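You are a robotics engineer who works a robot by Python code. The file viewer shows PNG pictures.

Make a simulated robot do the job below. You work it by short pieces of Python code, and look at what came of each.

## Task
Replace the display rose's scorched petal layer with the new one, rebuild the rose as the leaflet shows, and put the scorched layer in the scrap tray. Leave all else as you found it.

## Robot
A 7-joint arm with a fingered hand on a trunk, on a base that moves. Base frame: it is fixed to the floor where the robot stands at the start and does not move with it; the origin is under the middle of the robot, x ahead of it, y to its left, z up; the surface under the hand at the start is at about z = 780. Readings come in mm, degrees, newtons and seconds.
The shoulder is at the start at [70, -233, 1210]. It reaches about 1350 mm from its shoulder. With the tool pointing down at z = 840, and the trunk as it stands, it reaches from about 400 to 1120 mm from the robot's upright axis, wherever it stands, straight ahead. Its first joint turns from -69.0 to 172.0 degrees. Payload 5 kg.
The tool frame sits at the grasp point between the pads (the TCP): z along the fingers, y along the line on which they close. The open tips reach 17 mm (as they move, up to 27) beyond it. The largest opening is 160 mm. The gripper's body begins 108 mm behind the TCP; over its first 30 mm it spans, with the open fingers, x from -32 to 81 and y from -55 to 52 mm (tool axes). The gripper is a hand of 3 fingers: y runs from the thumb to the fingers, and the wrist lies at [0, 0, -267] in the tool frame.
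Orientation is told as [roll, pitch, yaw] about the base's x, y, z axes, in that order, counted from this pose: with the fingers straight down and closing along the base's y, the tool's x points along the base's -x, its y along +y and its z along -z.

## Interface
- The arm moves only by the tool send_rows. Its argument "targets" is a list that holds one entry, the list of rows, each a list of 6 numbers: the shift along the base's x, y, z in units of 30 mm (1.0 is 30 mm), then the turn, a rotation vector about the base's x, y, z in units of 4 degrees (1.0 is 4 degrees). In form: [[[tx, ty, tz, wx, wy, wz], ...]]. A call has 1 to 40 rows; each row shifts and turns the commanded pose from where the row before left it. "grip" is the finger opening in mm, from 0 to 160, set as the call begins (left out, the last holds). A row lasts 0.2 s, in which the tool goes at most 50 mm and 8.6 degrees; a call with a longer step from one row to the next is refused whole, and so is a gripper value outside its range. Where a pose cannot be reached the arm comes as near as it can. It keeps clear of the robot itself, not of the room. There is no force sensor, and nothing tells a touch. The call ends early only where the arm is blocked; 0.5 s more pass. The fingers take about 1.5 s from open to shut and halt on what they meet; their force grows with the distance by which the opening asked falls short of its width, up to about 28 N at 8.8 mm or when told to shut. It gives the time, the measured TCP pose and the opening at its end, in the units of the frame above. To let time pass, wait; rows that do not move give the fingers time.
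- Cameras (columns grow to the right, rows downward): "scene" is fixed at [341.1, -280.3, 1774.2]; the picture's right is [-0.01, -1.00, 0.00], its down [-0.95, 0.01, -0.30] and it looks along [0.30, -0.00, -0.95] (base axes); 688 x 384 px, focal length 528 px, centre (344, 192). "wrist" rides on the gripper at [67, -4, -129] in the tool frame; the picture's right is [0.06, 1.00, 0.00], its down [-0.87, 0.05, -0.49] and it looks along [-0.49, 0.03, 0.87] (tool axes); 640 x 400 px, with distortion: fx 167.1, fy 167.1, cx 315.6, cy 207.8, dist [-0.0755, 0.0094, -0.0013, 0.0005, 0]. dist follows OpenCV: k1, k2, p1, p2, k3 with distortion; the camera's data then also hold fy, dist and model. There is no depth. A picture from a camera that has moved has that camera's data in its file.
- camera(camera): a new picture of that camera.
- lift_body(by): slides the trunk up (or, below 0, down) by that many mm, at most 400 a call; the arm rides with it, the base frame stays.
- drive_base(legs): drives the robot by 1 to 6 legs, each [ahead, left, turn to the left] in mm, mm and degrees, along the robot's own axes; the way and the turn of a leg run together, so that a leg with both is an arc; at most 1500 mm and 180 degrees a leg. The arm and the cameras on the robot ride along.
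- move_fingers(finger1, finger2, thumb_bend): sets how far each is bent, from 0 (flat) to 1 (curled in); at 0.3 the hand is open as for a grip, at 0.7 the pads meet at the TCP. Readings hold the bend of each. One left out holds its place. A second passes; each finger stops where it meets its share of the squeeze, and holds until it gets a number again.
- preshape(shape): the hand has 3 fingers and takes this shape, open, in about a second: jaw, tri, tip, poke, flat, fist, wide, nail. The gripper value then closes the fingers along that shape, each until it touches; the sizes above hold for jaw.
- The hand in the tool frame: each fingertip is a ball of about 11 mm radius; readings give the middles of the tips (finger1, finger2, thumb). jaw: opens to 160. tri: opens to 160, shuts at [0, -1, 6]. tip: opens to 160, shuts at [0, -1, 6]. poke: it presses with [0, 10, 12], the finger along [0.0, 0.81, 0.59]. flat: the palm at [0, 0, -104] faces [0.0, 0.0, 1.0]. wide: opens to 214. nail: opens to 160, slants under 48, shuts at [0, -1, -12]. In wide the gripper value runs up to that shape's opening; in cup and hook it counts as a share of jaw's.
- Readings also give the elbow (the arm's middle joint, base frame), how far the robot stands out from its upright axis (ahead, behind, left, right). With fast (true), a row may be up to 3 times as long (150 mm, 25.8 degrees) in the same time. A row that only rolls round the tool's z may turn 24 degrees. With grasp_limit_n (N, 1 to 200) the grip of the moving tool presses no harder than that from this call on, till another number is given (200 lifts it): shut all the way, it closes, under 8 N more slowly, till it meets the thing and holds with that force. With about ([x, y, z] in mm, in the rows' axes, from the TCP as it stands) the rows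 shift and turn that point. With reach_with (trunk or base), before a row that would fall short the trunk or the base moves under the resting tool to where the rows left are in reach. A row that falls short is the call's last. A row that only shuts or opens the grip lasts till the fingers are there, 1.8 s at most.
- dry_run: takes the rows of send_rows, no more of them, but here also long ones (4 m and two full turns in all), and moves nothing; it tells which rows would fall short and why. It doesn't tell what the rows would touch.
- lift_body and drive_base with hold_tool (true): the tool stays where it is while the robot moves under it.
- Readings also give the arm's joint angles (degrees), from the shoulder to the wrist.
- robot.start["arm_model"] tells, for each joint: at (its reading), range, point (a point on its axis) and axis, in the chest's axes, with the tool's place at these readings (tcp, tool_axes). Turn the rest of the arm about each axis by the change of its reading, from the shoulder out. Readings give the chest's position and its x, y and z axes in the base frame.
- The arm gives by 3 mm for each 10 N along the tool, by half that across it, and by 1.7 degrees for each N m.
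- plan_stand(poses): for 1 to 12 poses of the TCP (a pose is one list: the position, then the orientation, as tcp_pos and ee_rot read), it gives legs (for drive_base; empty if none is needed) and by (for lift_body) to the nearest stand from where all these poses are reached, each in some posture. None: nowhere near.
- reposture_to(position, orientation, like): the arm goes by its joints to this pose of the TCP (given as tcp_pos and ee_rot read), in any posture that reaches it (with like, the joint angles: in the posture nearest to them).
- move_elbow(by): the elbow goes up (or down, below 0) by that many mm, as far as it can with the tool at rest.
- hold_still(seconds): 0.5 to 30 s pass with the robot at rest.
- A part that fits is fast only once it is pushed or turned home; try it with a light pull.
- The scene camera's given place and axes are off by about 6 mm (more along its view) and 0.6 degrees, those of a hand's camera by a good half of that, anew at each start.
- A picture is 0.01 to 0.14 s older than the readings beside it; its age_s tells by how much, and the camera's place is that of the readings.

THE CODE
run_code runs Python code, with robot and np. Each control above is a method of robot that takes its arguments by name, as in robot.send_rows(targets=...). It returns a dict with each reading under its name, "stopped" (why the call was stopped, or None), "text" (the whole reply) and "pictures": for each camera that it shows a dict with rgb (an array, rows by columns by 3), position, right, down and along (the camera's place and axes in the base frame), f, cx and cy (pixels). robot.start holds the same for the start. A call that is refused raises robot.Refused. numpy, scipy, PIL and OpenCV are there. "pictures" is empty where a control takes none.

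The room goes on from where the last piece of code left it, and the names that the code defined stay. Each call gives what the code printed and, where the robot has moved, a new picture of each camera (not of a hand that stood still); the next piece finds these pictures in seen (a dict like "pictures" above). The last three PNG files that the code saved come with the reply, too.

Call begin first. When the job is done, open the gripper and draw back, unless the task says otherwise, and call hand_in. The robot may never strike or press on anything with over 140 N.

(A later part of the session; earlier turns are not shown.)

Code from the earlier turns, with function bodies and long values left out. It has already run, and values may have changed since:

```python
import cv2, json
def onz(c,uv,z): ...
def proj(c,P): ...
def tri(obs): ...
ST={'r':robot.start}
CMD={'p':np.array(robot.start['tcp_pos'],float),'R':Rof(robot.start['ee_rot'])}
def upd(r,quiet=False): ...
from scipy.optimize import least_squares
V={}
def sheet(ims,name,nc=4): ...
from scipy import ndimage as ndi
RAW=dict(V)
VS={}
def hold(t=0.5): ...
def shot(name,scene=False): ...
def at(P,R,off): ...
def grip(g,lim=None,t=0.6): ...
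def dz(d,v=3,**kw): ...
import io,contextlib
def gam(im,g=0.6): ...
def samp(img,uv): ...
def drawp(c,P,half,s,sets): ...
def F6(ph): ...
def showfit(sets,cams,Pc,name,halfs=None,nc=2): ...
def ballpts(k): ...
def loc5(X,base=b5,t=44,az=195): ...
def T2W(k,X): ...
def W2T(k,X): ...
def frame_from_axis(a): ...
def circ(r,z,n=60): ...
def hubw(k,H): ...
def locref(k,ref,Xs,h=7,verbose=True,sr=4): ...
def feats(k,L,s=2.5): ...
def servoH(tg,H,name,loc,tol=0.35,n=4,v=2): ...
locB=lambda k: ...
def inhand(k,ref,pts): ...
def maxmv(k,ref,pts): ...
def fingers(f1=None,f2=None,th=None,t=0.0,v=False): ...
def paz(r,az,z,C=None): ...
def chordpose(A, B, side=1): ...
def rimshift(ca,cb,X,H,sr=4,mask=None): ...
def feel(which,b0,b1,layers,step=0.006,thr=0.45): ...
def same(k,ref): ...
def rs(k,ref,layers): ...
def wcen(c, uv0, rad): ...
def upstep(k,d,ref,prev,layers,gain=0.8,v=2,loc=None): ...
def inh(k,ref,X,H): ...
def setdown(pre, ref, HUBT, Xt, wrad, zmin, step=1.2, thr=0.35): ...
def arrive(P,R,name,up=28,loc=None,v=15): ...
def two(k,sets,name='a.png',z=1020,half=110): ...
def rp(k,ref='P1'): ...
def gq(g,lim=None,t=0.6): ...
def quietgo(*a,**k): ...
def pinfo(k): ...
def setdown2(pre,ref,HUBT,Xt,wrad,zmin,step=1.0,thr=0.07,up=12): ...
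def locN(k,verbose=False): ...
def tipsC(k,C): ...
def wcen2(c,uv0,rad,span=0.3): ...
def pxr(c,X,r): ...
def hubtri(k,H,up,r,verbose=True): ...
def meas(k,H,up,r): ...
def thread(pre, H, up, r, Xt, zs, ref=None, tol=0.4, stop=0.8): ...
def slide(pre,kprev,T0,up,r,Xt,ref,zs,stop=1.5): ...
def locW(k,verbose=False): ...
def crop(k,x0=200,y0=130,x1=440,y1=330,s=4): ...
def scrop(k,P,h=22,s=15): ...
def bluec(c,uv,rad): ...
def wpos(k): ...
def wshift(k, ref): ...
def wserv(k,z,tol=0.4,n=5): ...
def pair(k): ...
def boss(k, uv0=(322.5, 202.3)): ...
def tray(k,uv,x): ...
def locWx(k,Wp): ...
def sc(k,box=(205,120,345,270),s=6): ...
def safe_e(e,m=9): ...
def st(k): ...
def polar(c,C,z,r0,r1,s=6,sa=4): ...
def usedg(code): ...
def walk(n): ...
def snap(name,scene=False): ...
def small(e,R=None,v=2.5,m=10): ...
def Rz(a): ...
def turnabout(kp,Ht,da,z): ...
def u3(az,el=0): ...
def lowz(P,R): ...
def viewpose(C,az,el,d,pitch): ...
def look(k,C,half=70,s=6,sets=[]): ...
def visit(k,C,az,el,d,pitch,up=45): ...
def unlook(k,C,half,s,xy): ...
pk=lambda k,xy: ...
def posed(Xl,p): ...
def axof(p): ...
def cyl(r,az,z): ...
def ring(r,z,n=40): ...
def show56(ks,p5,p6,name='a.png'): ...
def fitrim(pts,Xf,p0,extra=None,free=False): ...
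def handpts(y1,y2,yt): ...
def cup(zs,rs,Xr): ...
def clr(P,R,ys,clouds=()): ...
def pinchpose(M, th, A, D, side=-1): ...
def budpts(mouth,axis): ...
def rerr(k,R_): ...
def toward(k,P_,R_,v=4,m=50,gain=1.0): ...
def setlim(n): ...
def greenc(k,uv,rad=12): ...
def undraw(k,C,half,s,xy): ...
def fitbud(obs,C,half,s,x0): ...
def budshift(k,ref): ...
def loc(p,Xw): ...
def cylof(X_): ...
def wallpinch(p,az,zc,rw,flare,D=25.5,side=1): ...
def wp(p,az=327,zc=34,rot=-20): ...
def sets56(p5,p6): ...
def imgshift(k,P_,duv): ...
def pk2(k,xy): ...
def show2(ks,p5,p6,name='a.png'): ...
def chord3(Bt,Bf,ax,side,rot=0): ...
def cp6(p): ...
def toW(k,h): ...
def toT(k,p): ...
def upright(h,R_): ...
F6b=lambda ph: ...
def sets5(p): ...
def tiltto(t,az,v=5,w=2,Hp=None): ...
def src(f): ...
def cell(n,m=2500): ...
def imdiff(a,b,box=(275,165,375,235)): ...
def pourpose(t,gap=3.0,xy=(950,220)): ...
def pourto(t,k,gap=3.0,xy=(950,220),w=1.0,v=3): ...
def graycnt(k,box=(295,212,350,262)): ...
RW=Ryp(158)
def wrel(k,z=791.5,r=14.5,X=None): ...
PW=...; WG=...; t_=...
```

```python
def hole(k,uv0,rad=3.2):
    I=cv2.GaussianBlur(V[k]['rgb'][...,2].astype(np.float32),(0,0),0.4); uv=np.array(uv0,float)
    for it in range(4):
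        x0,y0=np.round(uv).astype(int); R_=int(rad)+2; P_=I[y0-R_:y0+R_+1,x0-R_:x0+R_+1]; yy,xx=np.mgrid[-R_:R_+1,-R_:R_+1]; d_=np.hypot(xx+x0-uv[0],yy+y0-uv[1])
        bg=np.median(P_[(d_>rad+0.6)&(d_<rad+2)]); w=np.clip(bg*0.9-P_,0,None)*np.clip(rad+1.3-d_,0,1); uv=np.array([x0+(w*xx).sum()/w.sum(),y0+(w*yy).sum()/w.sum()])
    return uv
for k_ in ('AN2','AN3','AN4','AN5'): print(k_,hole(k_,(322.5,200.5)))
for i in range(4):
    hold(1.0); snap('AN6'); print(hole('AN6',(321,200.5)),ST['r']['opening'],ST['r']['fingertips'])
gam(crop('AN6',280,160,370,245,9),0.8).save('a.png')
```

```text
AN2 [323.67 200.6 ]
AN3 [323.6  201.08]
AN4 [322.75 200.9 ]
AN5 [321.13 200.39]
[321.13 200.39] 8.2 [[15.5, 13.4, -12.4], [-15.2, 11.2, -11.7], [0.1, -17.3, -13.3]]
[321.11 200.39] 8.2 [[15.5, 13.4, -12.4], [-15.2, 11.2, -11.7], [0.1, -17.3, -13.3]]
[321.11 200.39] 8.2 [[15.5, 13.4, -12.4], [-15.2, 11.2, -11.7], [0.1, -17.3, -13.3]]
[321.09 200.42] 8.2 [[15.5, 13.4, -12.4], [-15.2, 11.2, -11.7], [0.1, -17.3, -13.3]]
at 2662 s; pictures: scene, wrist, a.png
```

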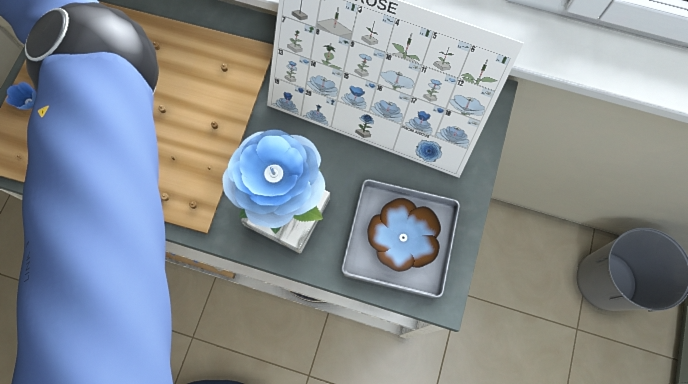

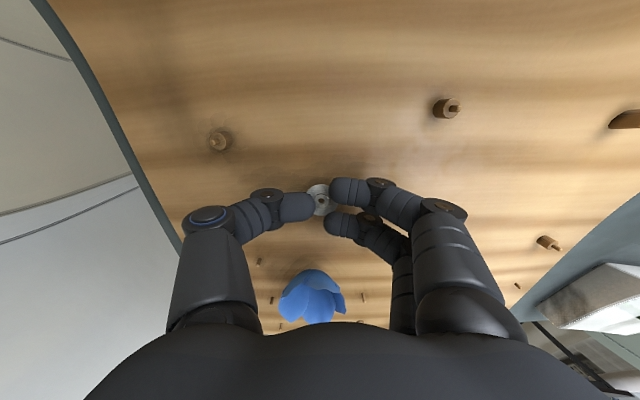

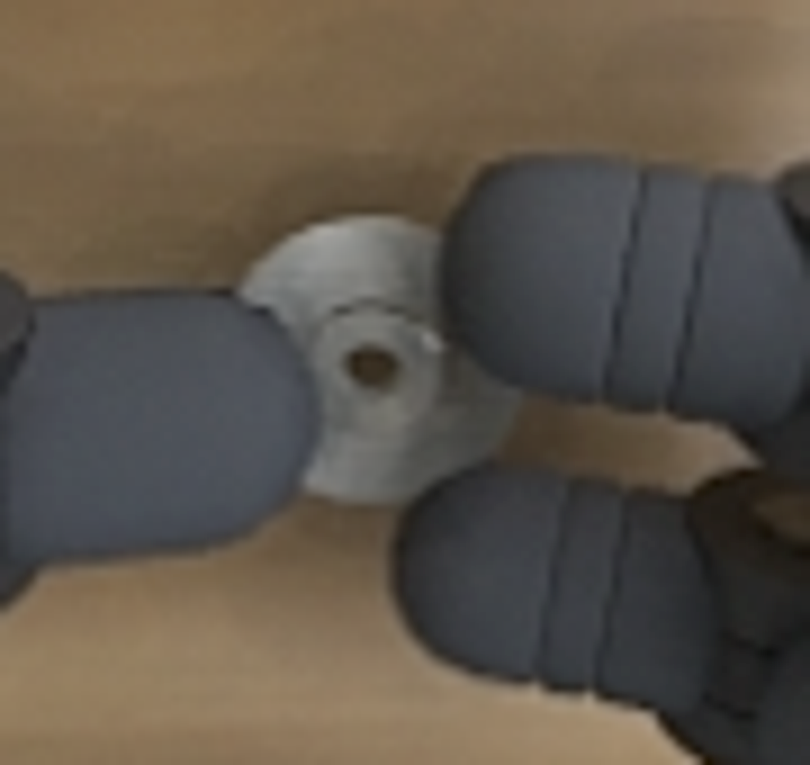

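```python
def tpt(k,uv,z):
    c_=V[k]; p0=W2T(k,c_['position'])[0]; p1=W2T(k,onz(c_,np.array(uv,float),c_['position'][2]-100))[0]; return p0+(z-p0[2])/(p1[2]-p0[2])*(p1-p0)
small([0,0,-5.5],v=2); shot('AO0'); u0=hole('AO0',(321,200.4)); X0=T2W('AO0',tpt('AO0',u0,-3.5))[0]; print(u0,tpt('AO0',u0,-3.5),X0)
gq(38,5,1.0); shot('AO1'); print(ST['r']['opening'],V['AO1']['tcp']-V['AO0']['tcp']); same('AO1','AO0')
P_,t_,q_=wrel('AO1',X=np.r_[X0[:2],791.5]); print('landed',P_-X0,t_,q_)
sheet([gam(crop(k_,280,155,370,245,8),0.8) for k_ in ('AO0','AO1')],'a.png',2)
```

```text
[321.04 200.33] [-0.68 -0.48 -3.5 ] [936.84 219.2  797.78]
37.5 [0. 0. 0.]
landed [-1.02 -1.42 -6.28] [-1.07  1.21  2.79] (array([322.73, 197.61]), array([30.51, 36.  ]))
at 2667 s; pictures: scene, wrist, a.png
```

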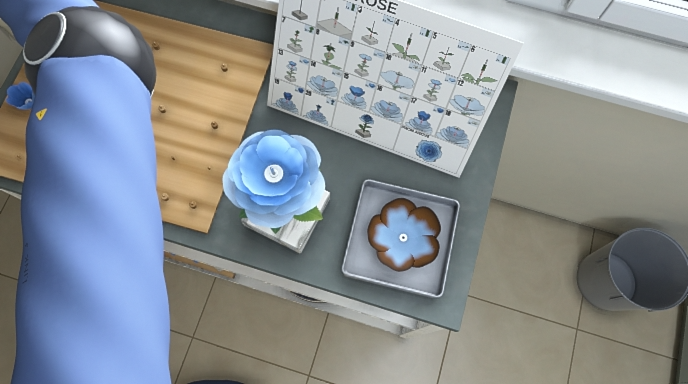

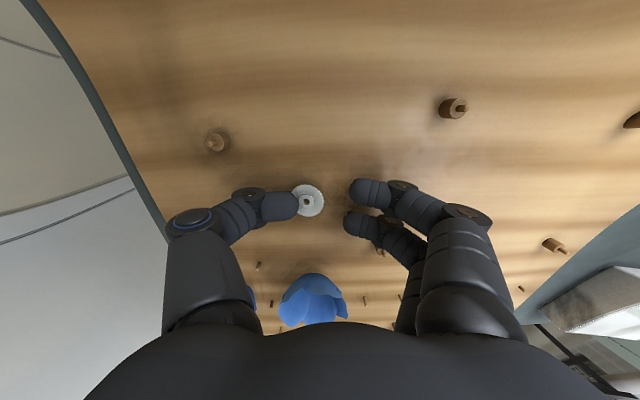

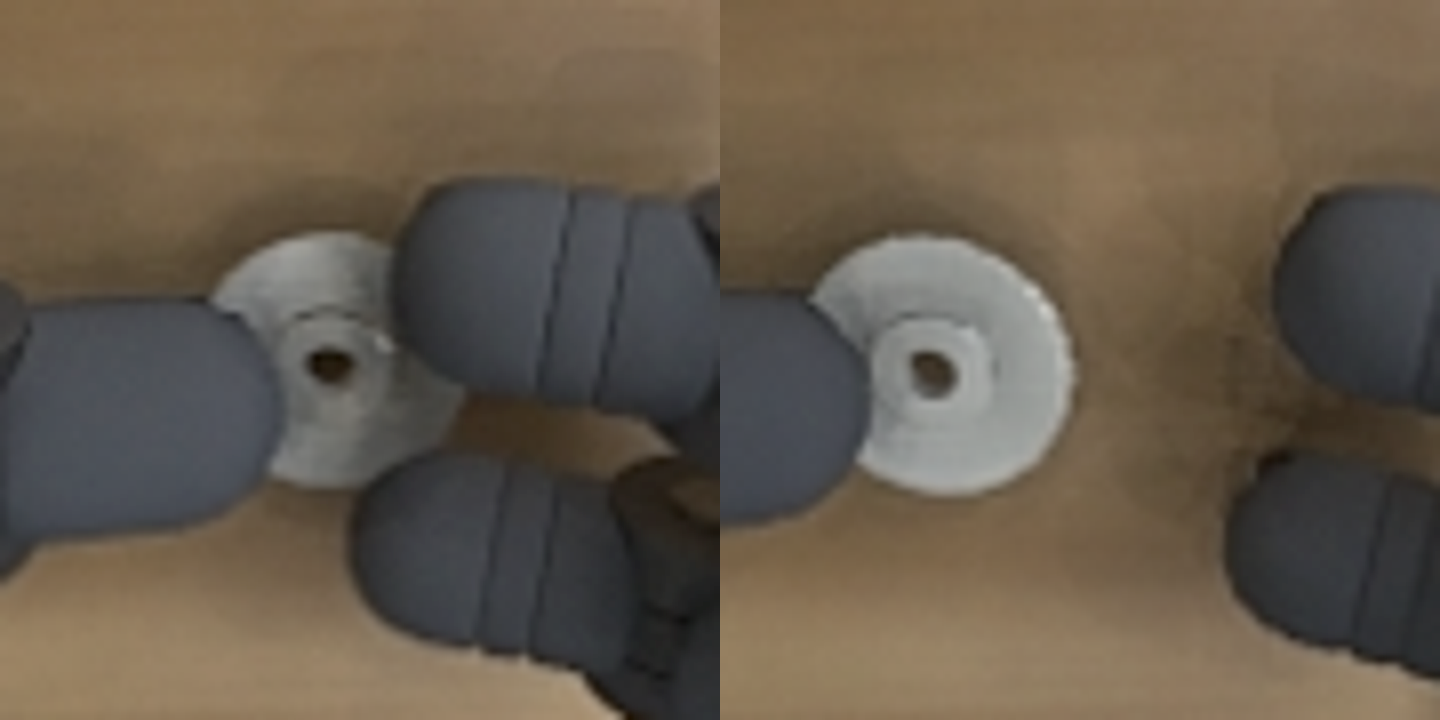

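```python
PGs=np.array([979,110,803.])
ks_=['AM0','AM1','AM2','AM3','AN0','AO1']
sheet([drawp(V[k_],PGs,22,14,[(np.array([[979,110,787.],[979,110,809]]),(255,0,0))]) for k_ in ks_],'a.png',3)
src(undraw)
```

```text
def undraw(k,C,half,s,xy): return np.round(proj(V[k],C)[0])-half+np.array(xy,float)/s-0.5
at 2667 s; pictures: a.png
```

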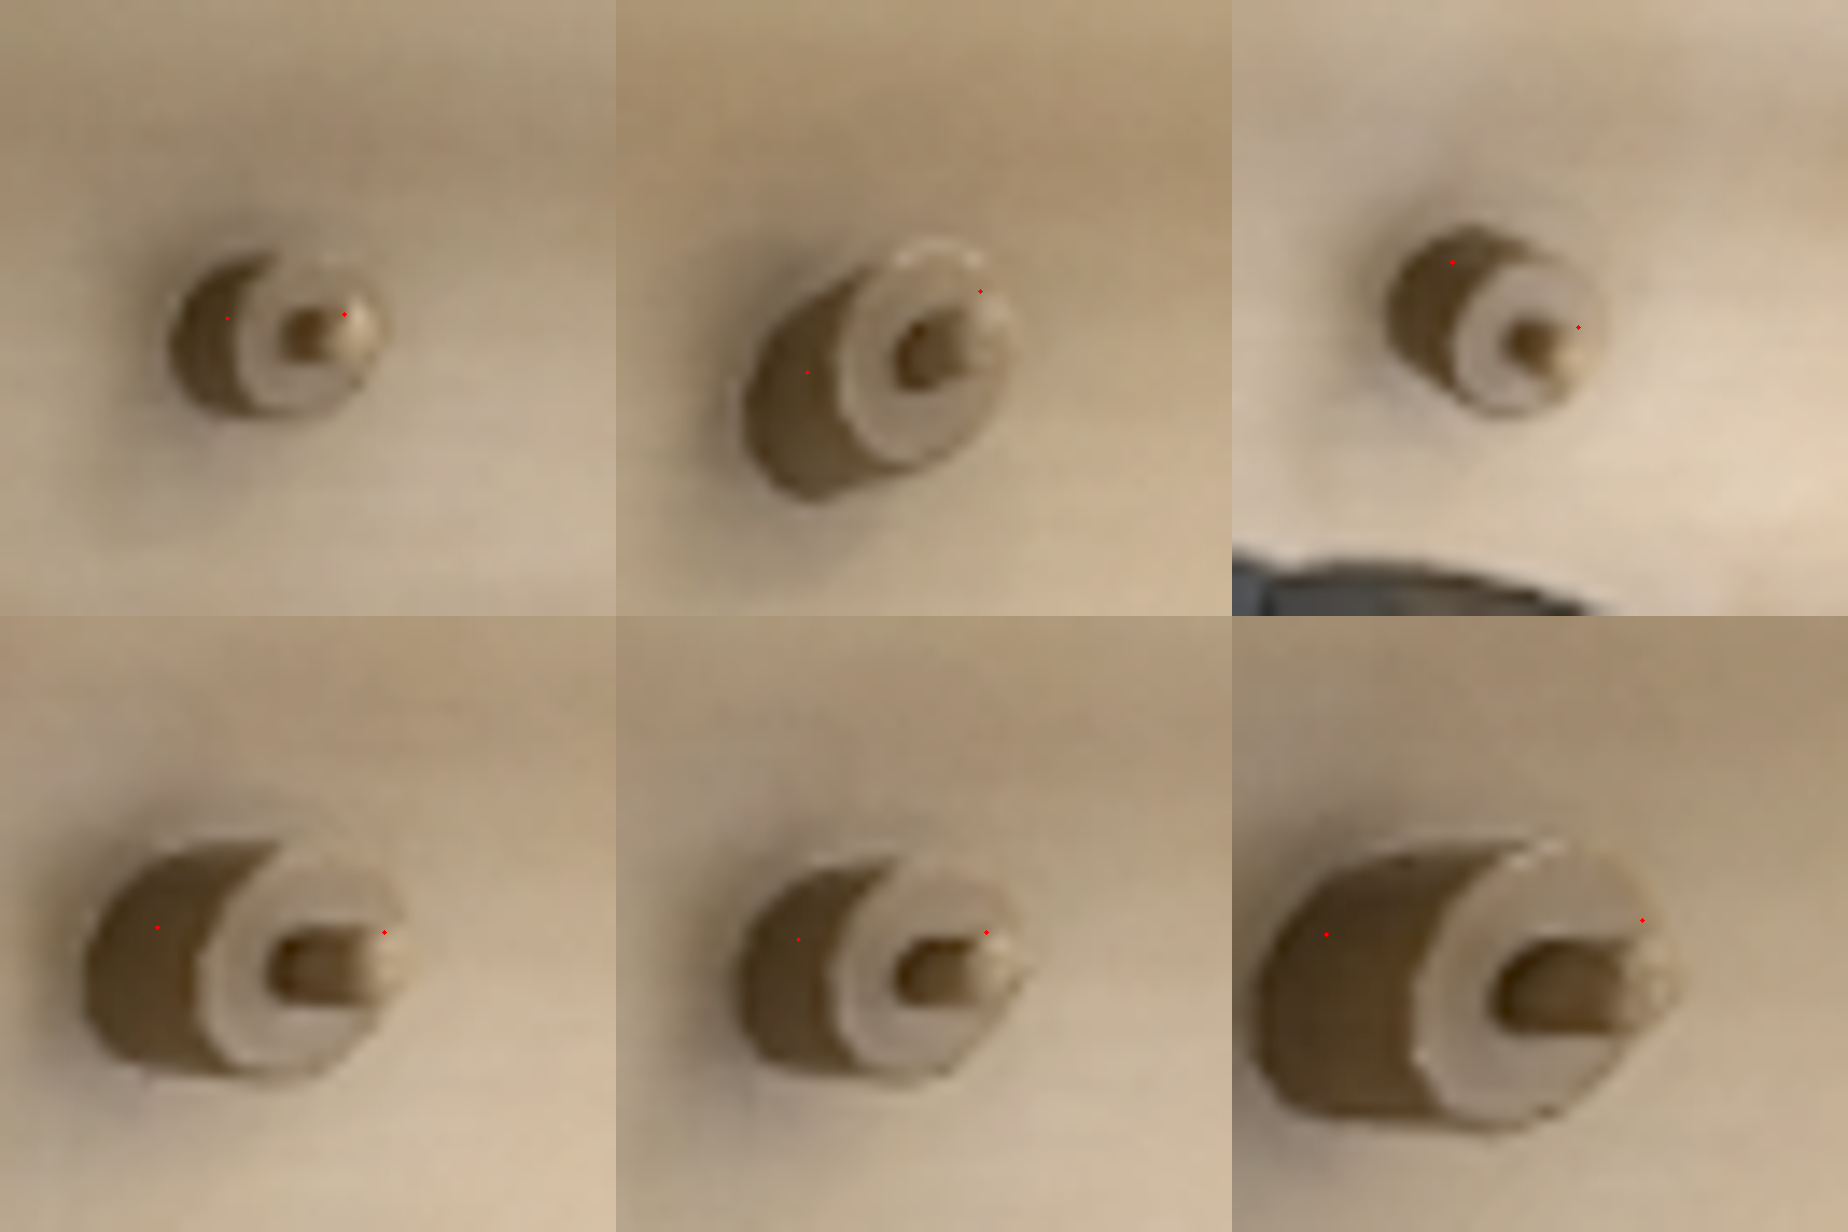

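```python
cc=[(310,335),(309,355),(298,342),(305,349),(314,356),(303,372)]; tt=[(350,332),(369,335),(340,362),(383,350),(379,352),(411,366)]
PC,e1=tri([(V[k_],undraw(k_,PGs,22,14,x_)) for k_,x_ in zip(ks_,cc)]); PT,e2=tri([(V[k_],undraw(k_,PGs,22,14,x_)) for k_,x_ in zip(ks_,tt)]); print(PC,e1,PT,e2)
grip(0,3,1.0); shot('AO2'); print(hole('AO2',(321,200.4)))
small([0,0,6],v=2); shot('AO3'); print(hole('AO3',(321,200.4)),ST['r']['opening'])
sheet([gam(crop(k_,280,155,370,245,8),0.8) for k_ in ('AO2','AO3')],'a.png',2)
```

```text
[977.05 110.95 803.79] [0.8, 0.2, 0.5, 0.5, 0.3, 0.6] [977.   110.41 809.77] [0.8, 0.5, 0.6, 0.4, 0.4, 0.5]
grip 0 -> 1.4 [0.73, 0.73, 0.6] [[14.8, 13.5, -9.4], [-15.9, 12.8, -10.1], [-0.2, -15.7, -11.5]] [937.8, 217.1, 793.5] [0.1, -0.2, 157.9]
[321.67 198.47]
[321.71 198.5 ] 1.4
at 2672 s; pictures: scene, wrist, a.png
```

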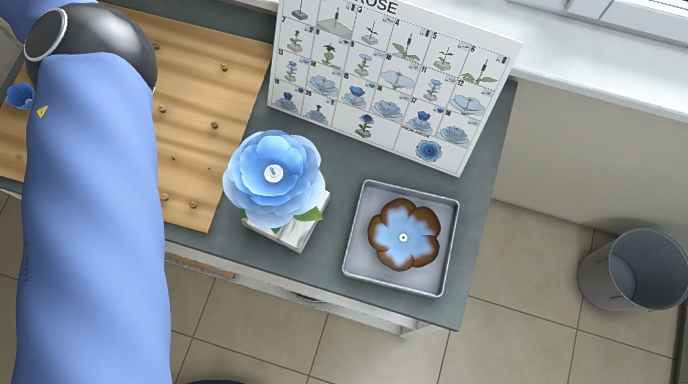

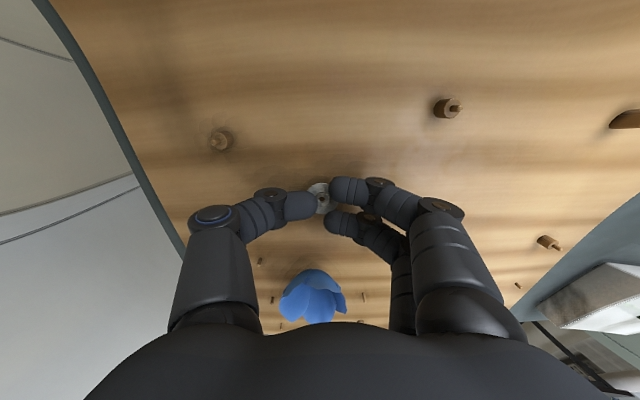

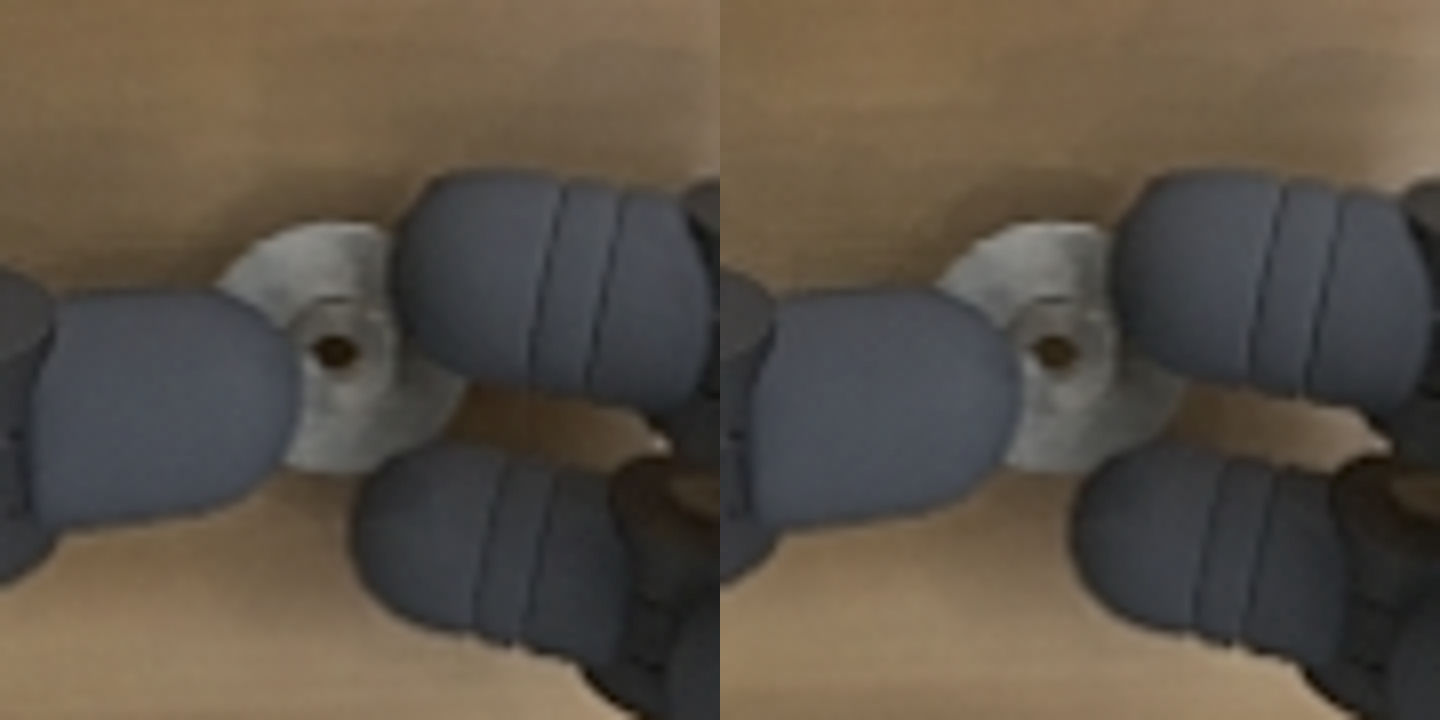

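```python
dz(38,v=8,quiet=True); xw=RW[:,0]
quietgo(np.r_[PT[:2],838]-xw*25,None,v=10); shot('AP0',True)
quietgo(np.r_[PT[:2],822]-xw*28,None,v=5); shot('AP1',True); print(hole('AP1',(321.7,198.5)),V['AP1']['tcp'],rerr('AP1',RW))
sheet([drawp(V[k_],PC,16,22,[(np.array([PT]),(255,0,0)),(PC+ring(7.5,0,24),(0,255,0))]) for k_ in ('AP0','AP1')],'a.png',2)
drawp(VS['AP1'],V['AP1']['tcp'],40,12,[(np.array([PT]),(255,0,0)),(T2W('AP1',tpt('AP1',(321.7,198.5),-1.5)),(0,255,0))]).save('b.png')
```

```text
ERR [ 1.81 -4.93 -1.03]
[323.21 198.3 ] [950.53 118.1  823.73] [-0.   -0.22  0.09]
at 2678 s; pictures: scene, wrist, a.png, b.png
```

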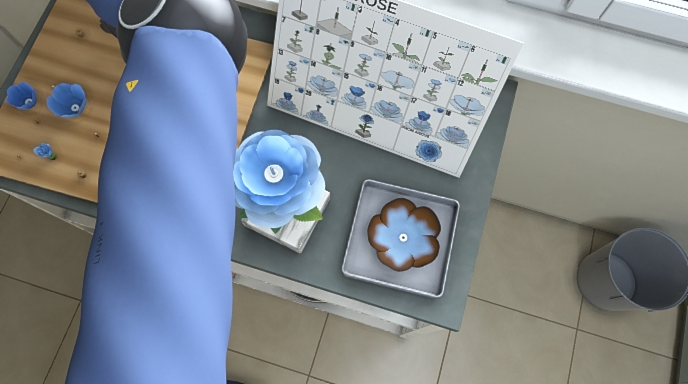

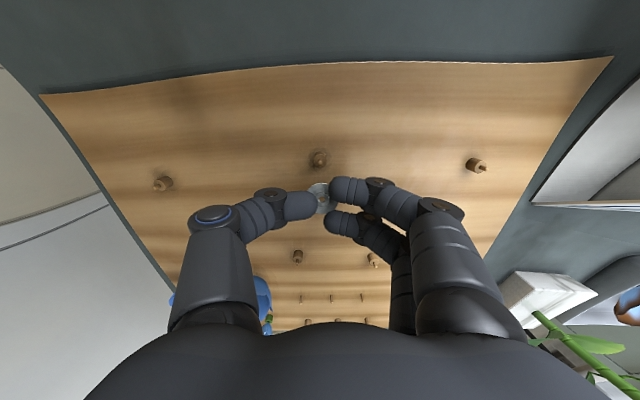

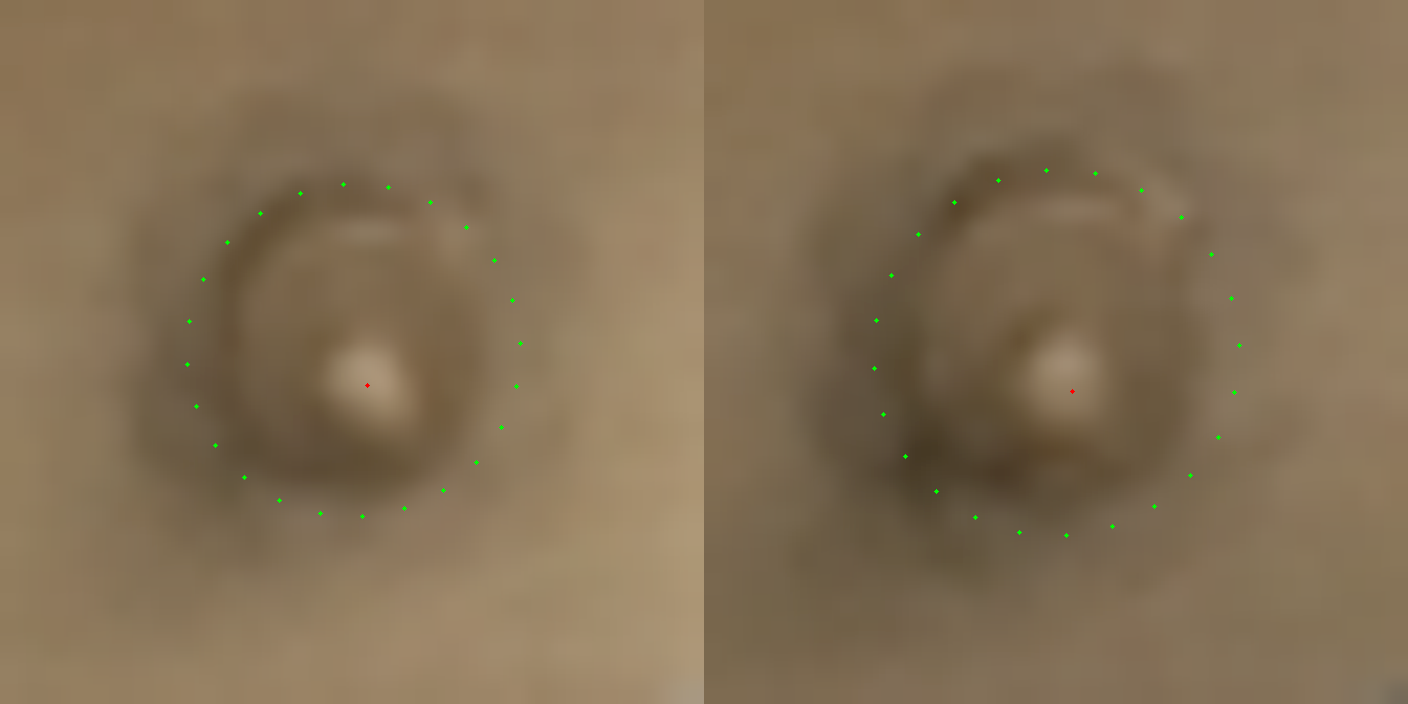

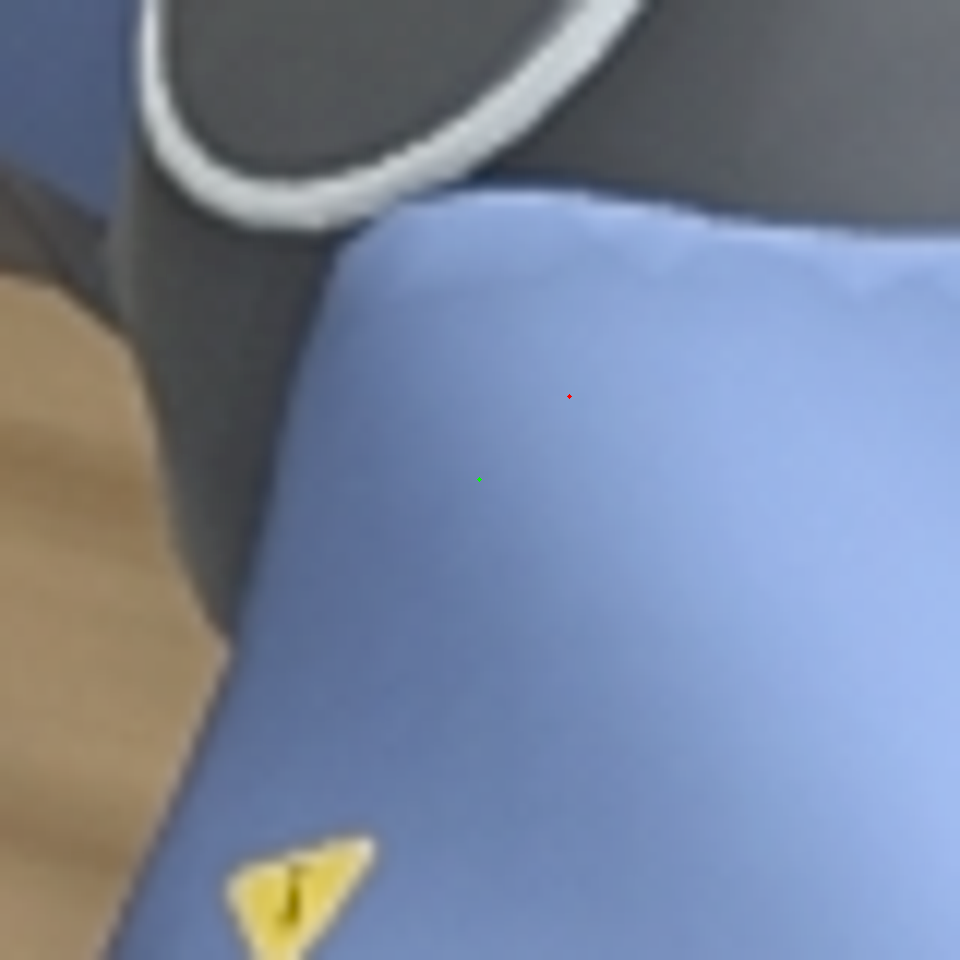

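```python
HWt=tpt('AP1',(321.7,198.5),-1.5); print(HWt)
def boxdiff(a,b,box=(314,183,330,196)):
    x0,y0,x1,y1=box; A=V[a]['rgb'][y0:y1,x0:x1].astype(np.float32); B=V[b]['rgb'][y0:y1,x0:x1].astype(np.float32); fa=A[...,2]/A.sum(2); fb=B[...,2]/B.sum(2); return float(np.abs(fa-fb).mean()*1000)
tg=lambda z: at(np.r_[PT[:2],z],RW,HWt)
toward('AP1',tg(819),RW,v=4,m=35); shot('AP2'); toward('AP2',tg(816.5),RW,v=1.5,m=6); shot('AP3'); print(T2W('AP3',HWt)[0]-PT)
ims=[gam(crop('AP3',300,178,345,223,10),0.7)]; kp='AP3'
for i,z_ in enumerate((814.5,812.5,810.5,808.5)):
    e_=np.r_[PT[:2],z_]-T2W(kp,HWt)[0]; small(e_*[0.7,0.7,1],v=1,m=4); kp='AQ%d'%i; shot(kp); d_=boxdiff('AP3',kp); print(T2W(kp,HWt)[0]-PT,d_,ST['r']['fingertips']); ims.append(gam(crop(kp,300,178,345,223,10),0.7))
    if d_>9: break
sheet(ims,'a.png',3)
```

```text
[ 0.11  0.08 -1.5 ]
[-0.48  1.25  7.58]
[-0.59  1.32  3.99] 6.62061882019043 [[14.8, 13.5, -9.4], [-15.9, 12.8, -10.1], [-0.2, -15.7, -11.5]]
[ 0.49 -1.09  2.74] 7.8135151863098145 [[14.8, 13.5, -9.4], [-15.9, 12.8, -10.1], [-0.2, -15.7, -11.5]]
[1.38 0.48 0.22] 11.094181060791016 [[14.8, 13.5, -9.4], [-15.9, 12.8, -10.1], [-0.2, -15.7, -11.5]]
at 2687 s; pictures: scene, wrist, a.png
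```

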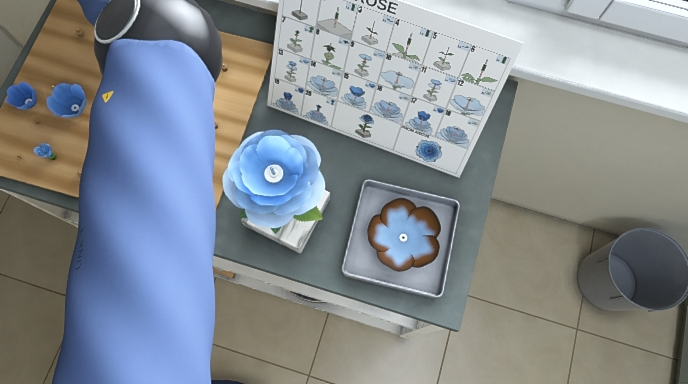

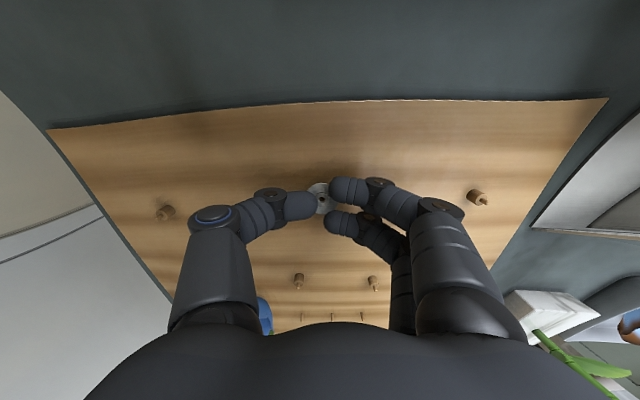

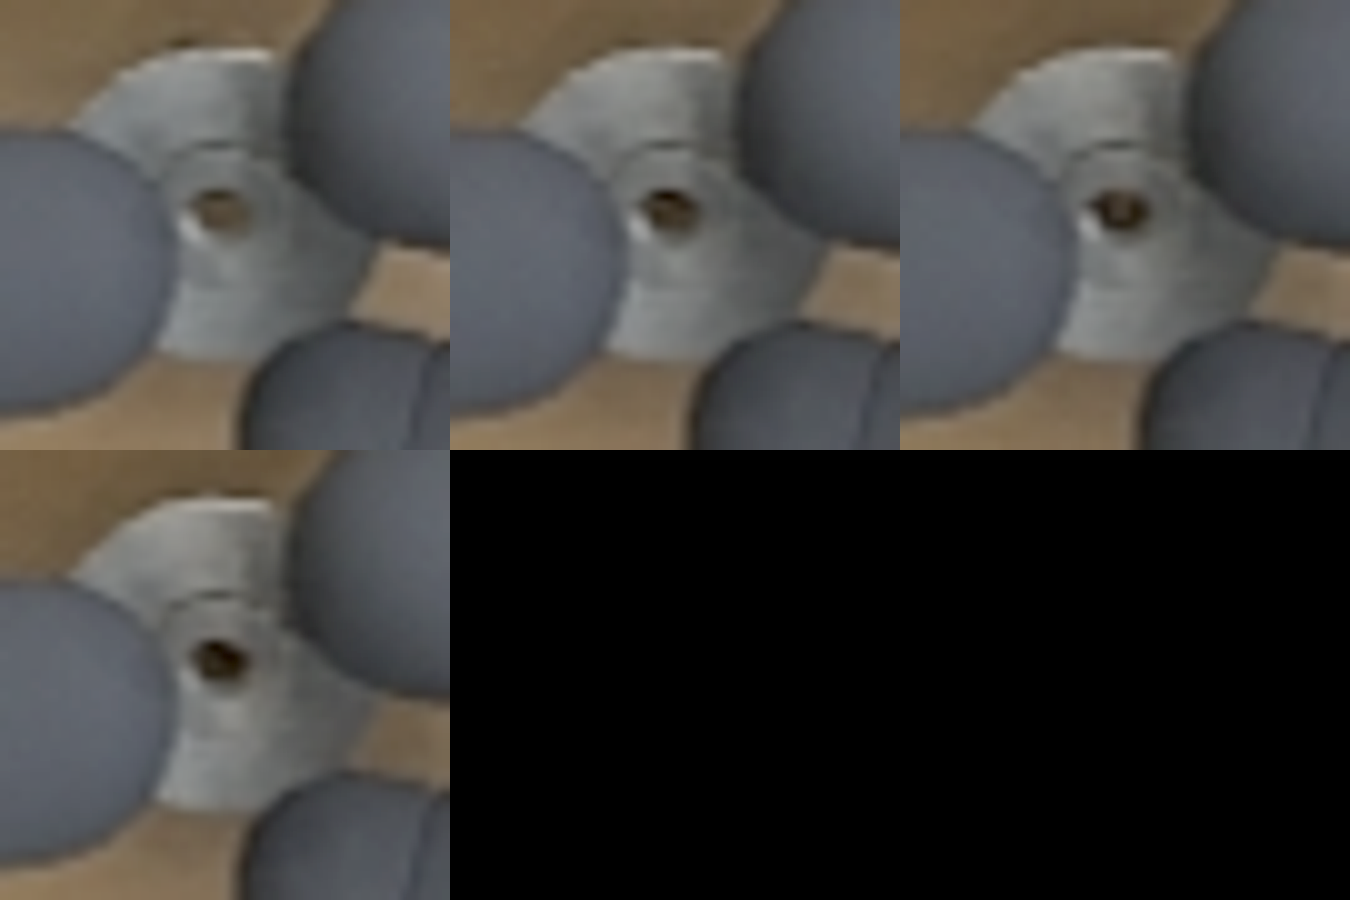

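```python
def rimtop(k,x0=317,x1=326,y0=178,y1=190):
    I=V[k]['rgb'][y0:y1,x0:x1].astype(float); f=(I[...,2]).mean(1); g=np.diff(f); j=g.argmax(); w=np.clip(g[max(j-2,0):j+3],0,None); return y0+0.5+(w*np.arange(max(j-2,0),max(j-2,0)+len(w))).sum()/w.sum()
print([round(rimtop(k_),2) for k_ in ('AP1','AP3','AQ0','AQ1','AQ2')]); ims=[]; kp='AQ2'
for i,z_ in enumerate((808.5,807,805.8)):
    e_=np.r_[PT[:2],z_]-T2W(kp,HWt)[0]; small(e_*[0.5,0.5,1],v=1,m=4); kp='AQ%d'%(3+i); shot(kp); d_=rimtop(kp)-rimtop('AP3'); print(T2W(kp,HWt)[0]-PT,d_,ST['r']['fingertips']); ims.append(gam(crop(kp,300,178,345,223,12),0.7))
    if abs(d_)>0.6: break
sheet(ims,'a.png',3)
```

```text
[np.float64(182.44), np.float64(182.48), np.float64(182.41), np.float64(182.42), np.float64(182.47)]
[ 0.03 -0.02 -0.83] 0.024251069900145694 [[14.8, 13.5, -9.4], [-15.4, 12.4, -11.3], [-0.2, -15.7, -11.5]]
[ 0.23 -0.18 -2.46] 0.05255295669260818 [[14.8, 13.5, -9.4], [-15.4, 12.4, -11.3], [-0.2, -15.7, -11.5]]
[-0.34 -0.95 -3.77] 0.09895395614802283 [[14.8, 13.5, -9.4], [-15.4, 12.4, -11.3], [-0.2, -15.7, -11.5]]
at 2691 s; pictures: scene, wrist, a.png
```

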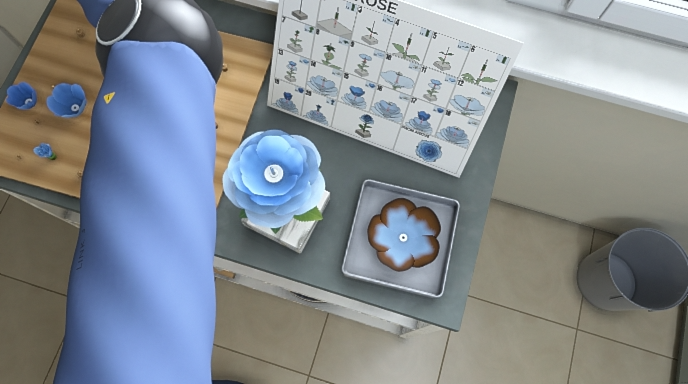

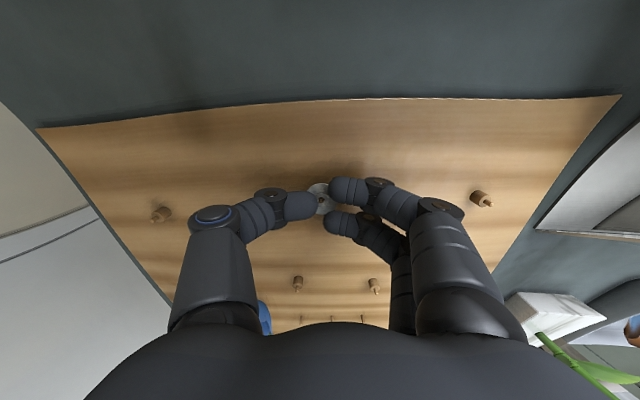

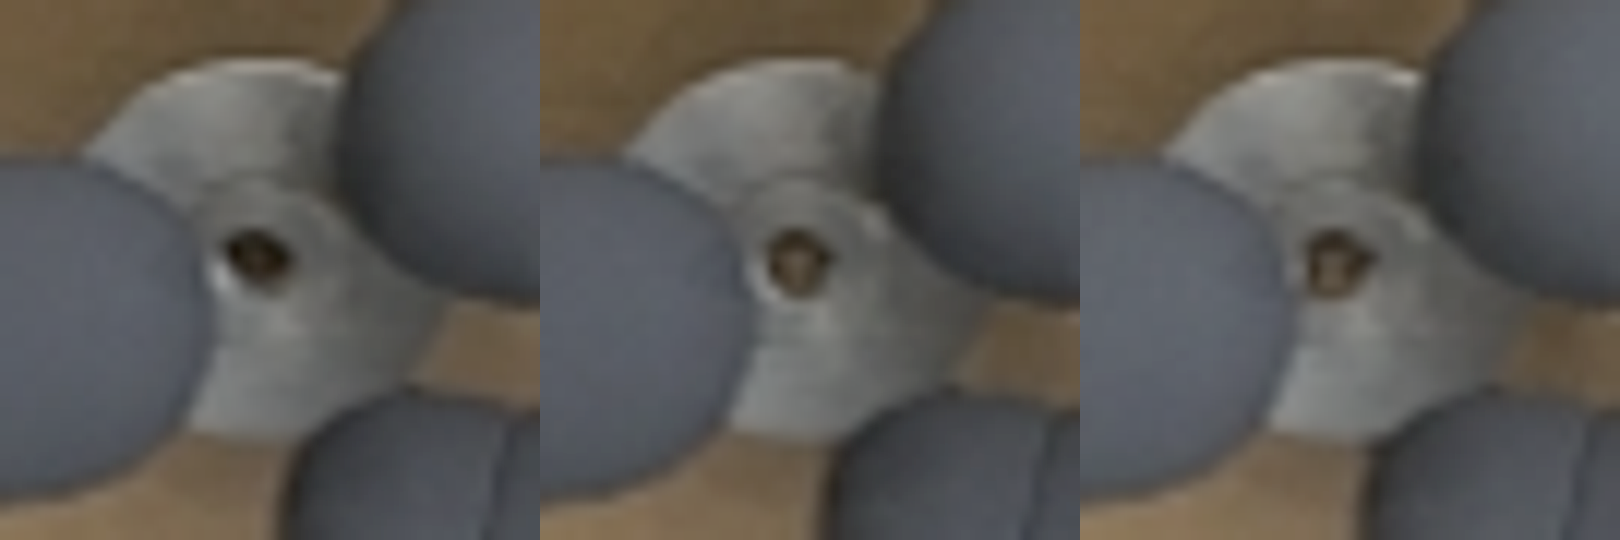

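```python
ims=[]; kp='AQ5'; z_=T2W(kp,HWt)[0][2]
for i in range(4):
    z_-=1.2; e_=np.r_[PT[:2],z_]-T2W(kp,HWt)[0]; small(e_*[0.4,0.4,1],v=1,m=4); kp='AQ%d'%(6+i); shot(kp); d_=rimtop(kp)-rimtop('AP3'); print(T2W(kp,HWt)[0]-PT,d_,ST['r']['fingertips']); ims.append(gam(crop(kp,300,178,345,223,10),0.7))
    if abs(d_)>0.35: break
gq(14,5,0.6); shot('AR0'); gq(38,5,1.0); shot('AR1'); print(ST['r']['opening'])
ims+=[gam(crop(k_,300,178,345,223,10),0.7) for k_ in ('AR0','AR1')]
sheet(ims,'a.png',3)
```

```text
[ 0.01 -0.75 -4.89] 0.14763965185227335 [[14.8, 13.5, -9.4], [-15.4, 12.4, -11.3], [-0.2, -15.7, -11.5]]
[ 1.11  0.91 -5.96] 0.151910644368229 [[14.8, 13.5, -9.4], [-15.4, 12.4, -11.3], [-0.2, -15.7, -11.5]]
[ 0.96  0.59 -5.97] 0.17667988062041218 [[14.8, 13.5, -9.4], [-15.4, 12.4, -11.3], [-0.2, -15.7, -11.5]]
[ 0.34  0.21 -6.12] 0.3937810536926918 [[14.2, 12.5, -9.9], [-15.4, 12.4, -11.3], [-0.2, -15.7, -11.5]]
36.7
at 2701 s; pictures: scene, wrist, a.png
```

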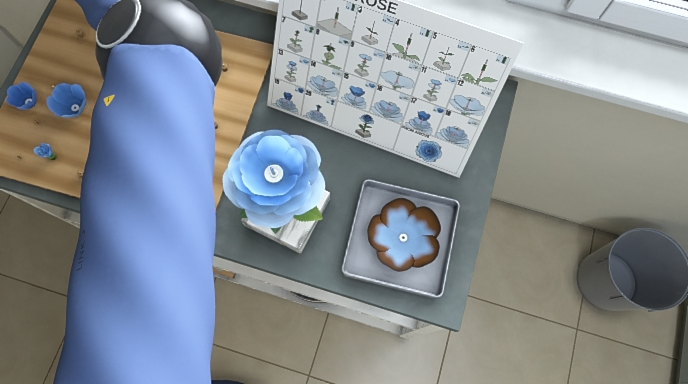

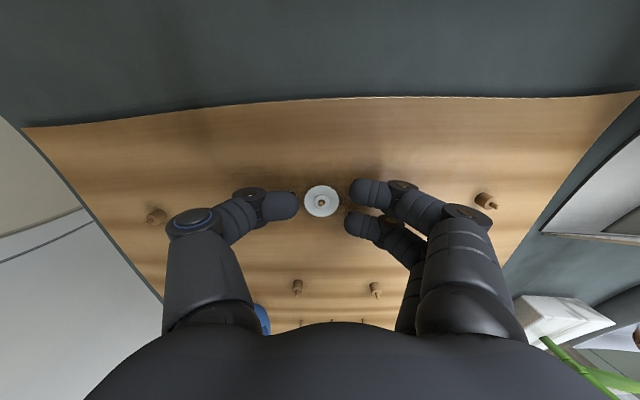

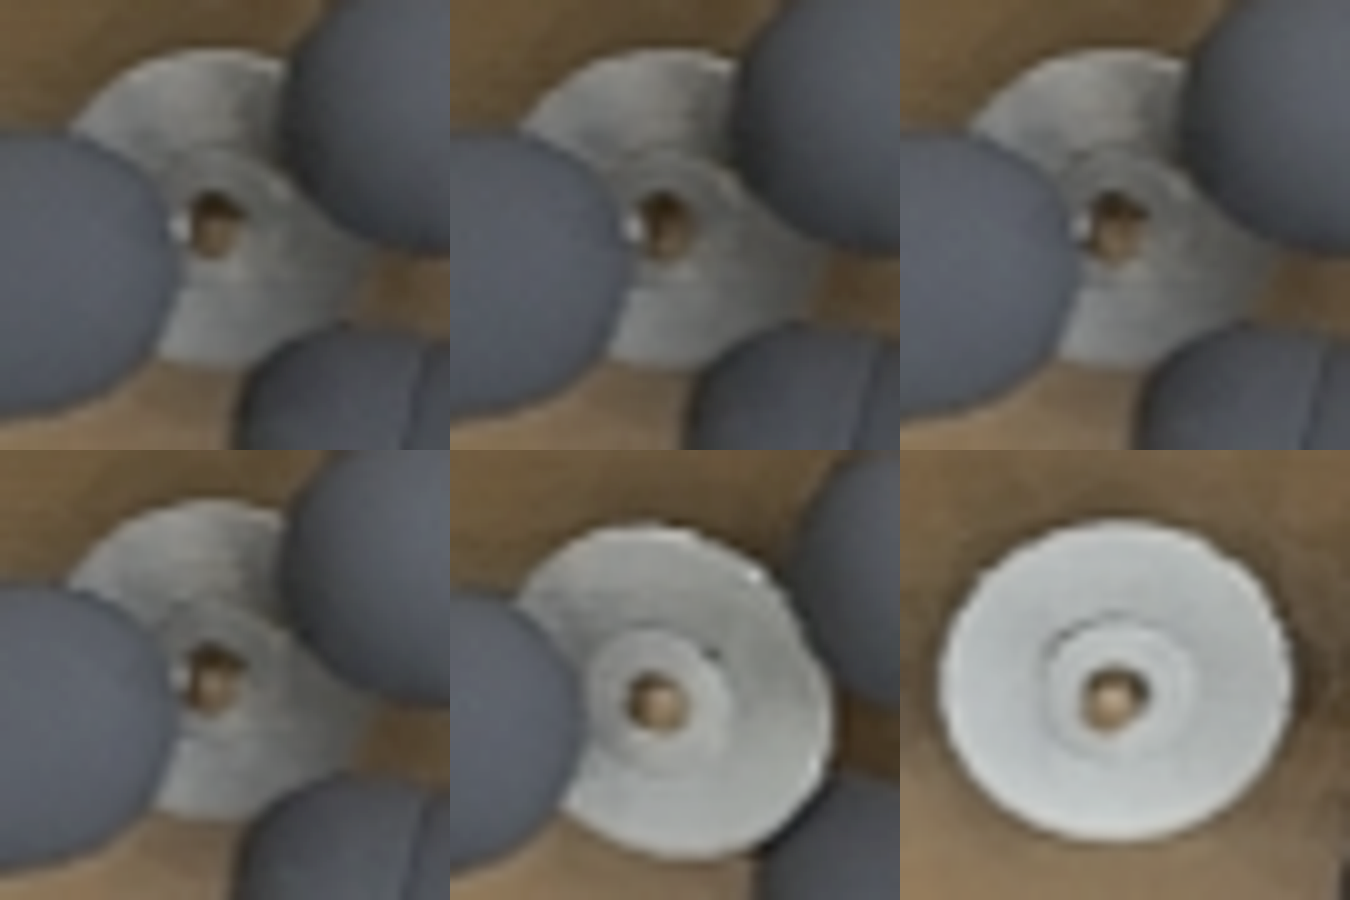

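```python
WP=np.array([977,110.6,808.]); print(V['AR1']['tcp'],wcen2(V['AR1'],(321.6,200.5),17),V['AN2']['tcp'],wcen2(V['AN2'],(323.6,199.7),17))
gq(50,200); dz(45,v=8,quiet=True)
with contextlib.redirect_stdout(io.StringIO()): upd(robot.preshape(shape='jaw'),True)
gq(70,200); obs=[]
for k_,d_,z_ in (('AS0',-75,850),('AS1',-35,845),('AS2',60,850),('AS3',30,845),('AS4',0,845)):
    quietgo(np.r_[WP[:2],z_]+xw*d_,None,v=10); shot(k_); c_=V[k_]; q_=wcen2(c_,proj(c_,WP)[0],pxr(c_,WP,14.3)); obs.append((c_,q_[0])); print(k_,q_,onz(c_,q_[0],808))
WP,e_=tri(obs); print(WP,e_)
def ringfit(ks,X0,r0=14.3,fixz=None):
    E=[]
    for k in ks:
        c_=V[k]; I=cv2.GaussianBlur(c_['rgb'][...,2].astype(np.float32),(0,0),0.5); u0=proj(c_,X0)[0]; u0n=wcen2(c_,u0,pxr(c_,X0,r0))[0]; U=proj(c_,X0+ring(r0,0,48))-u0; ss=np.arange(0.8,1.2,0.005)
        P_=np.array([samp(I,u0n+U*s_) for s_ in ss]).T; G=-ndi.gaussian_filter1d(P_,4,axis=1,order=1,mode='nearest'); E.append(u0n+U*ss[G.argmax(1)][:,None])
    def f(p):
        o=[]
        for i,k in enumerate(ks):
            d_=p[4+3*i:7+3*i]; Xw=np.array([onz(V[k],u,p[2]+d_[2]) for u in E[i]]); e=(np.hypot(*(Xw[:,:2]-p[:2]-d_[:2]).T)-p[3])/0.15; o+=[e/(1+(e/2)**2)**.25*0.4,d_/0.6]
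        return np.concatenate(o)
    s_=least_squares(f,np.r_[X0,r0,np.zeros(3*len(ks))]); return s_.x[:4],s_.x[4:].reshape(-1,3)
print(ringfit(['AR1','AS0','AS1','AS2','AS3','AS4'],WP))
print(ringfit(['AM0','AM1','AM2','AM3','AM5','AN0','AN1','AN2'],np.array([939,216.7,793])))
```

```text
[977.04 110.05 797.69] (array([321.13, 200.58]), array([33.21, 48.  ])) [939.07 218.96 787.38] (array([323.5 , 199.77]), array([32.68, 48.  ]))
  ERR [ 0.79 -2.46 -2.31]
AS0 (array([325.89, 102.1 ]), array([33.67, 48.  ])) [977.64 110.73 808.  ]
AS1 (array([321.86, 148.78]), array([29.65, 48.  ])) [978.64 110.86 808.  ]
AS2 (array([317.02, 226.73]), array([20.08, 48.  ])) [979.77 110.25 808.  ]
AS3 (array([317.47, 206.23]), array([23.13, 48.  ])) [979.87 110.64 808.  ]
AS4 (array([318.6 , 182.08]), array([26.01, 48.  ])) [978.68 110.29 808.  ]
[977.94 110.83 805.15] [0.3, 0.2, 0.1, 0.5, 0.4]
(array([977.7 , 110.87, 805.78,  14.52]), array([[ 0.3 , -0.49,  0.34],
       [-0.43, -0.12, -0.05],
       [-0.01,  0.27, -0.13],
       [-0.04,  0.14, -0.15],
       [ 0.43,  0.39, -0.12],
       [-0.27, -0.18,  0.11]]))
(array([939.89, 216.58, 796.23,  14.29]), array([[ 0.41, -0.67, -0.31],
       [-0.75, -0.34,  0.22],
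       [-0.05,  0.01,  0.  ],
       [ 0.43,  0.23,  0.21],
       [ 0.38,  0.15, -0.46],
       [-0.35,  0.01,  0.24],
       [-0.53,  0.01,  0.26],
       [ 0.46,  0.59, -0.15]]))
at 2718 s; pictures: scene, wrist
```

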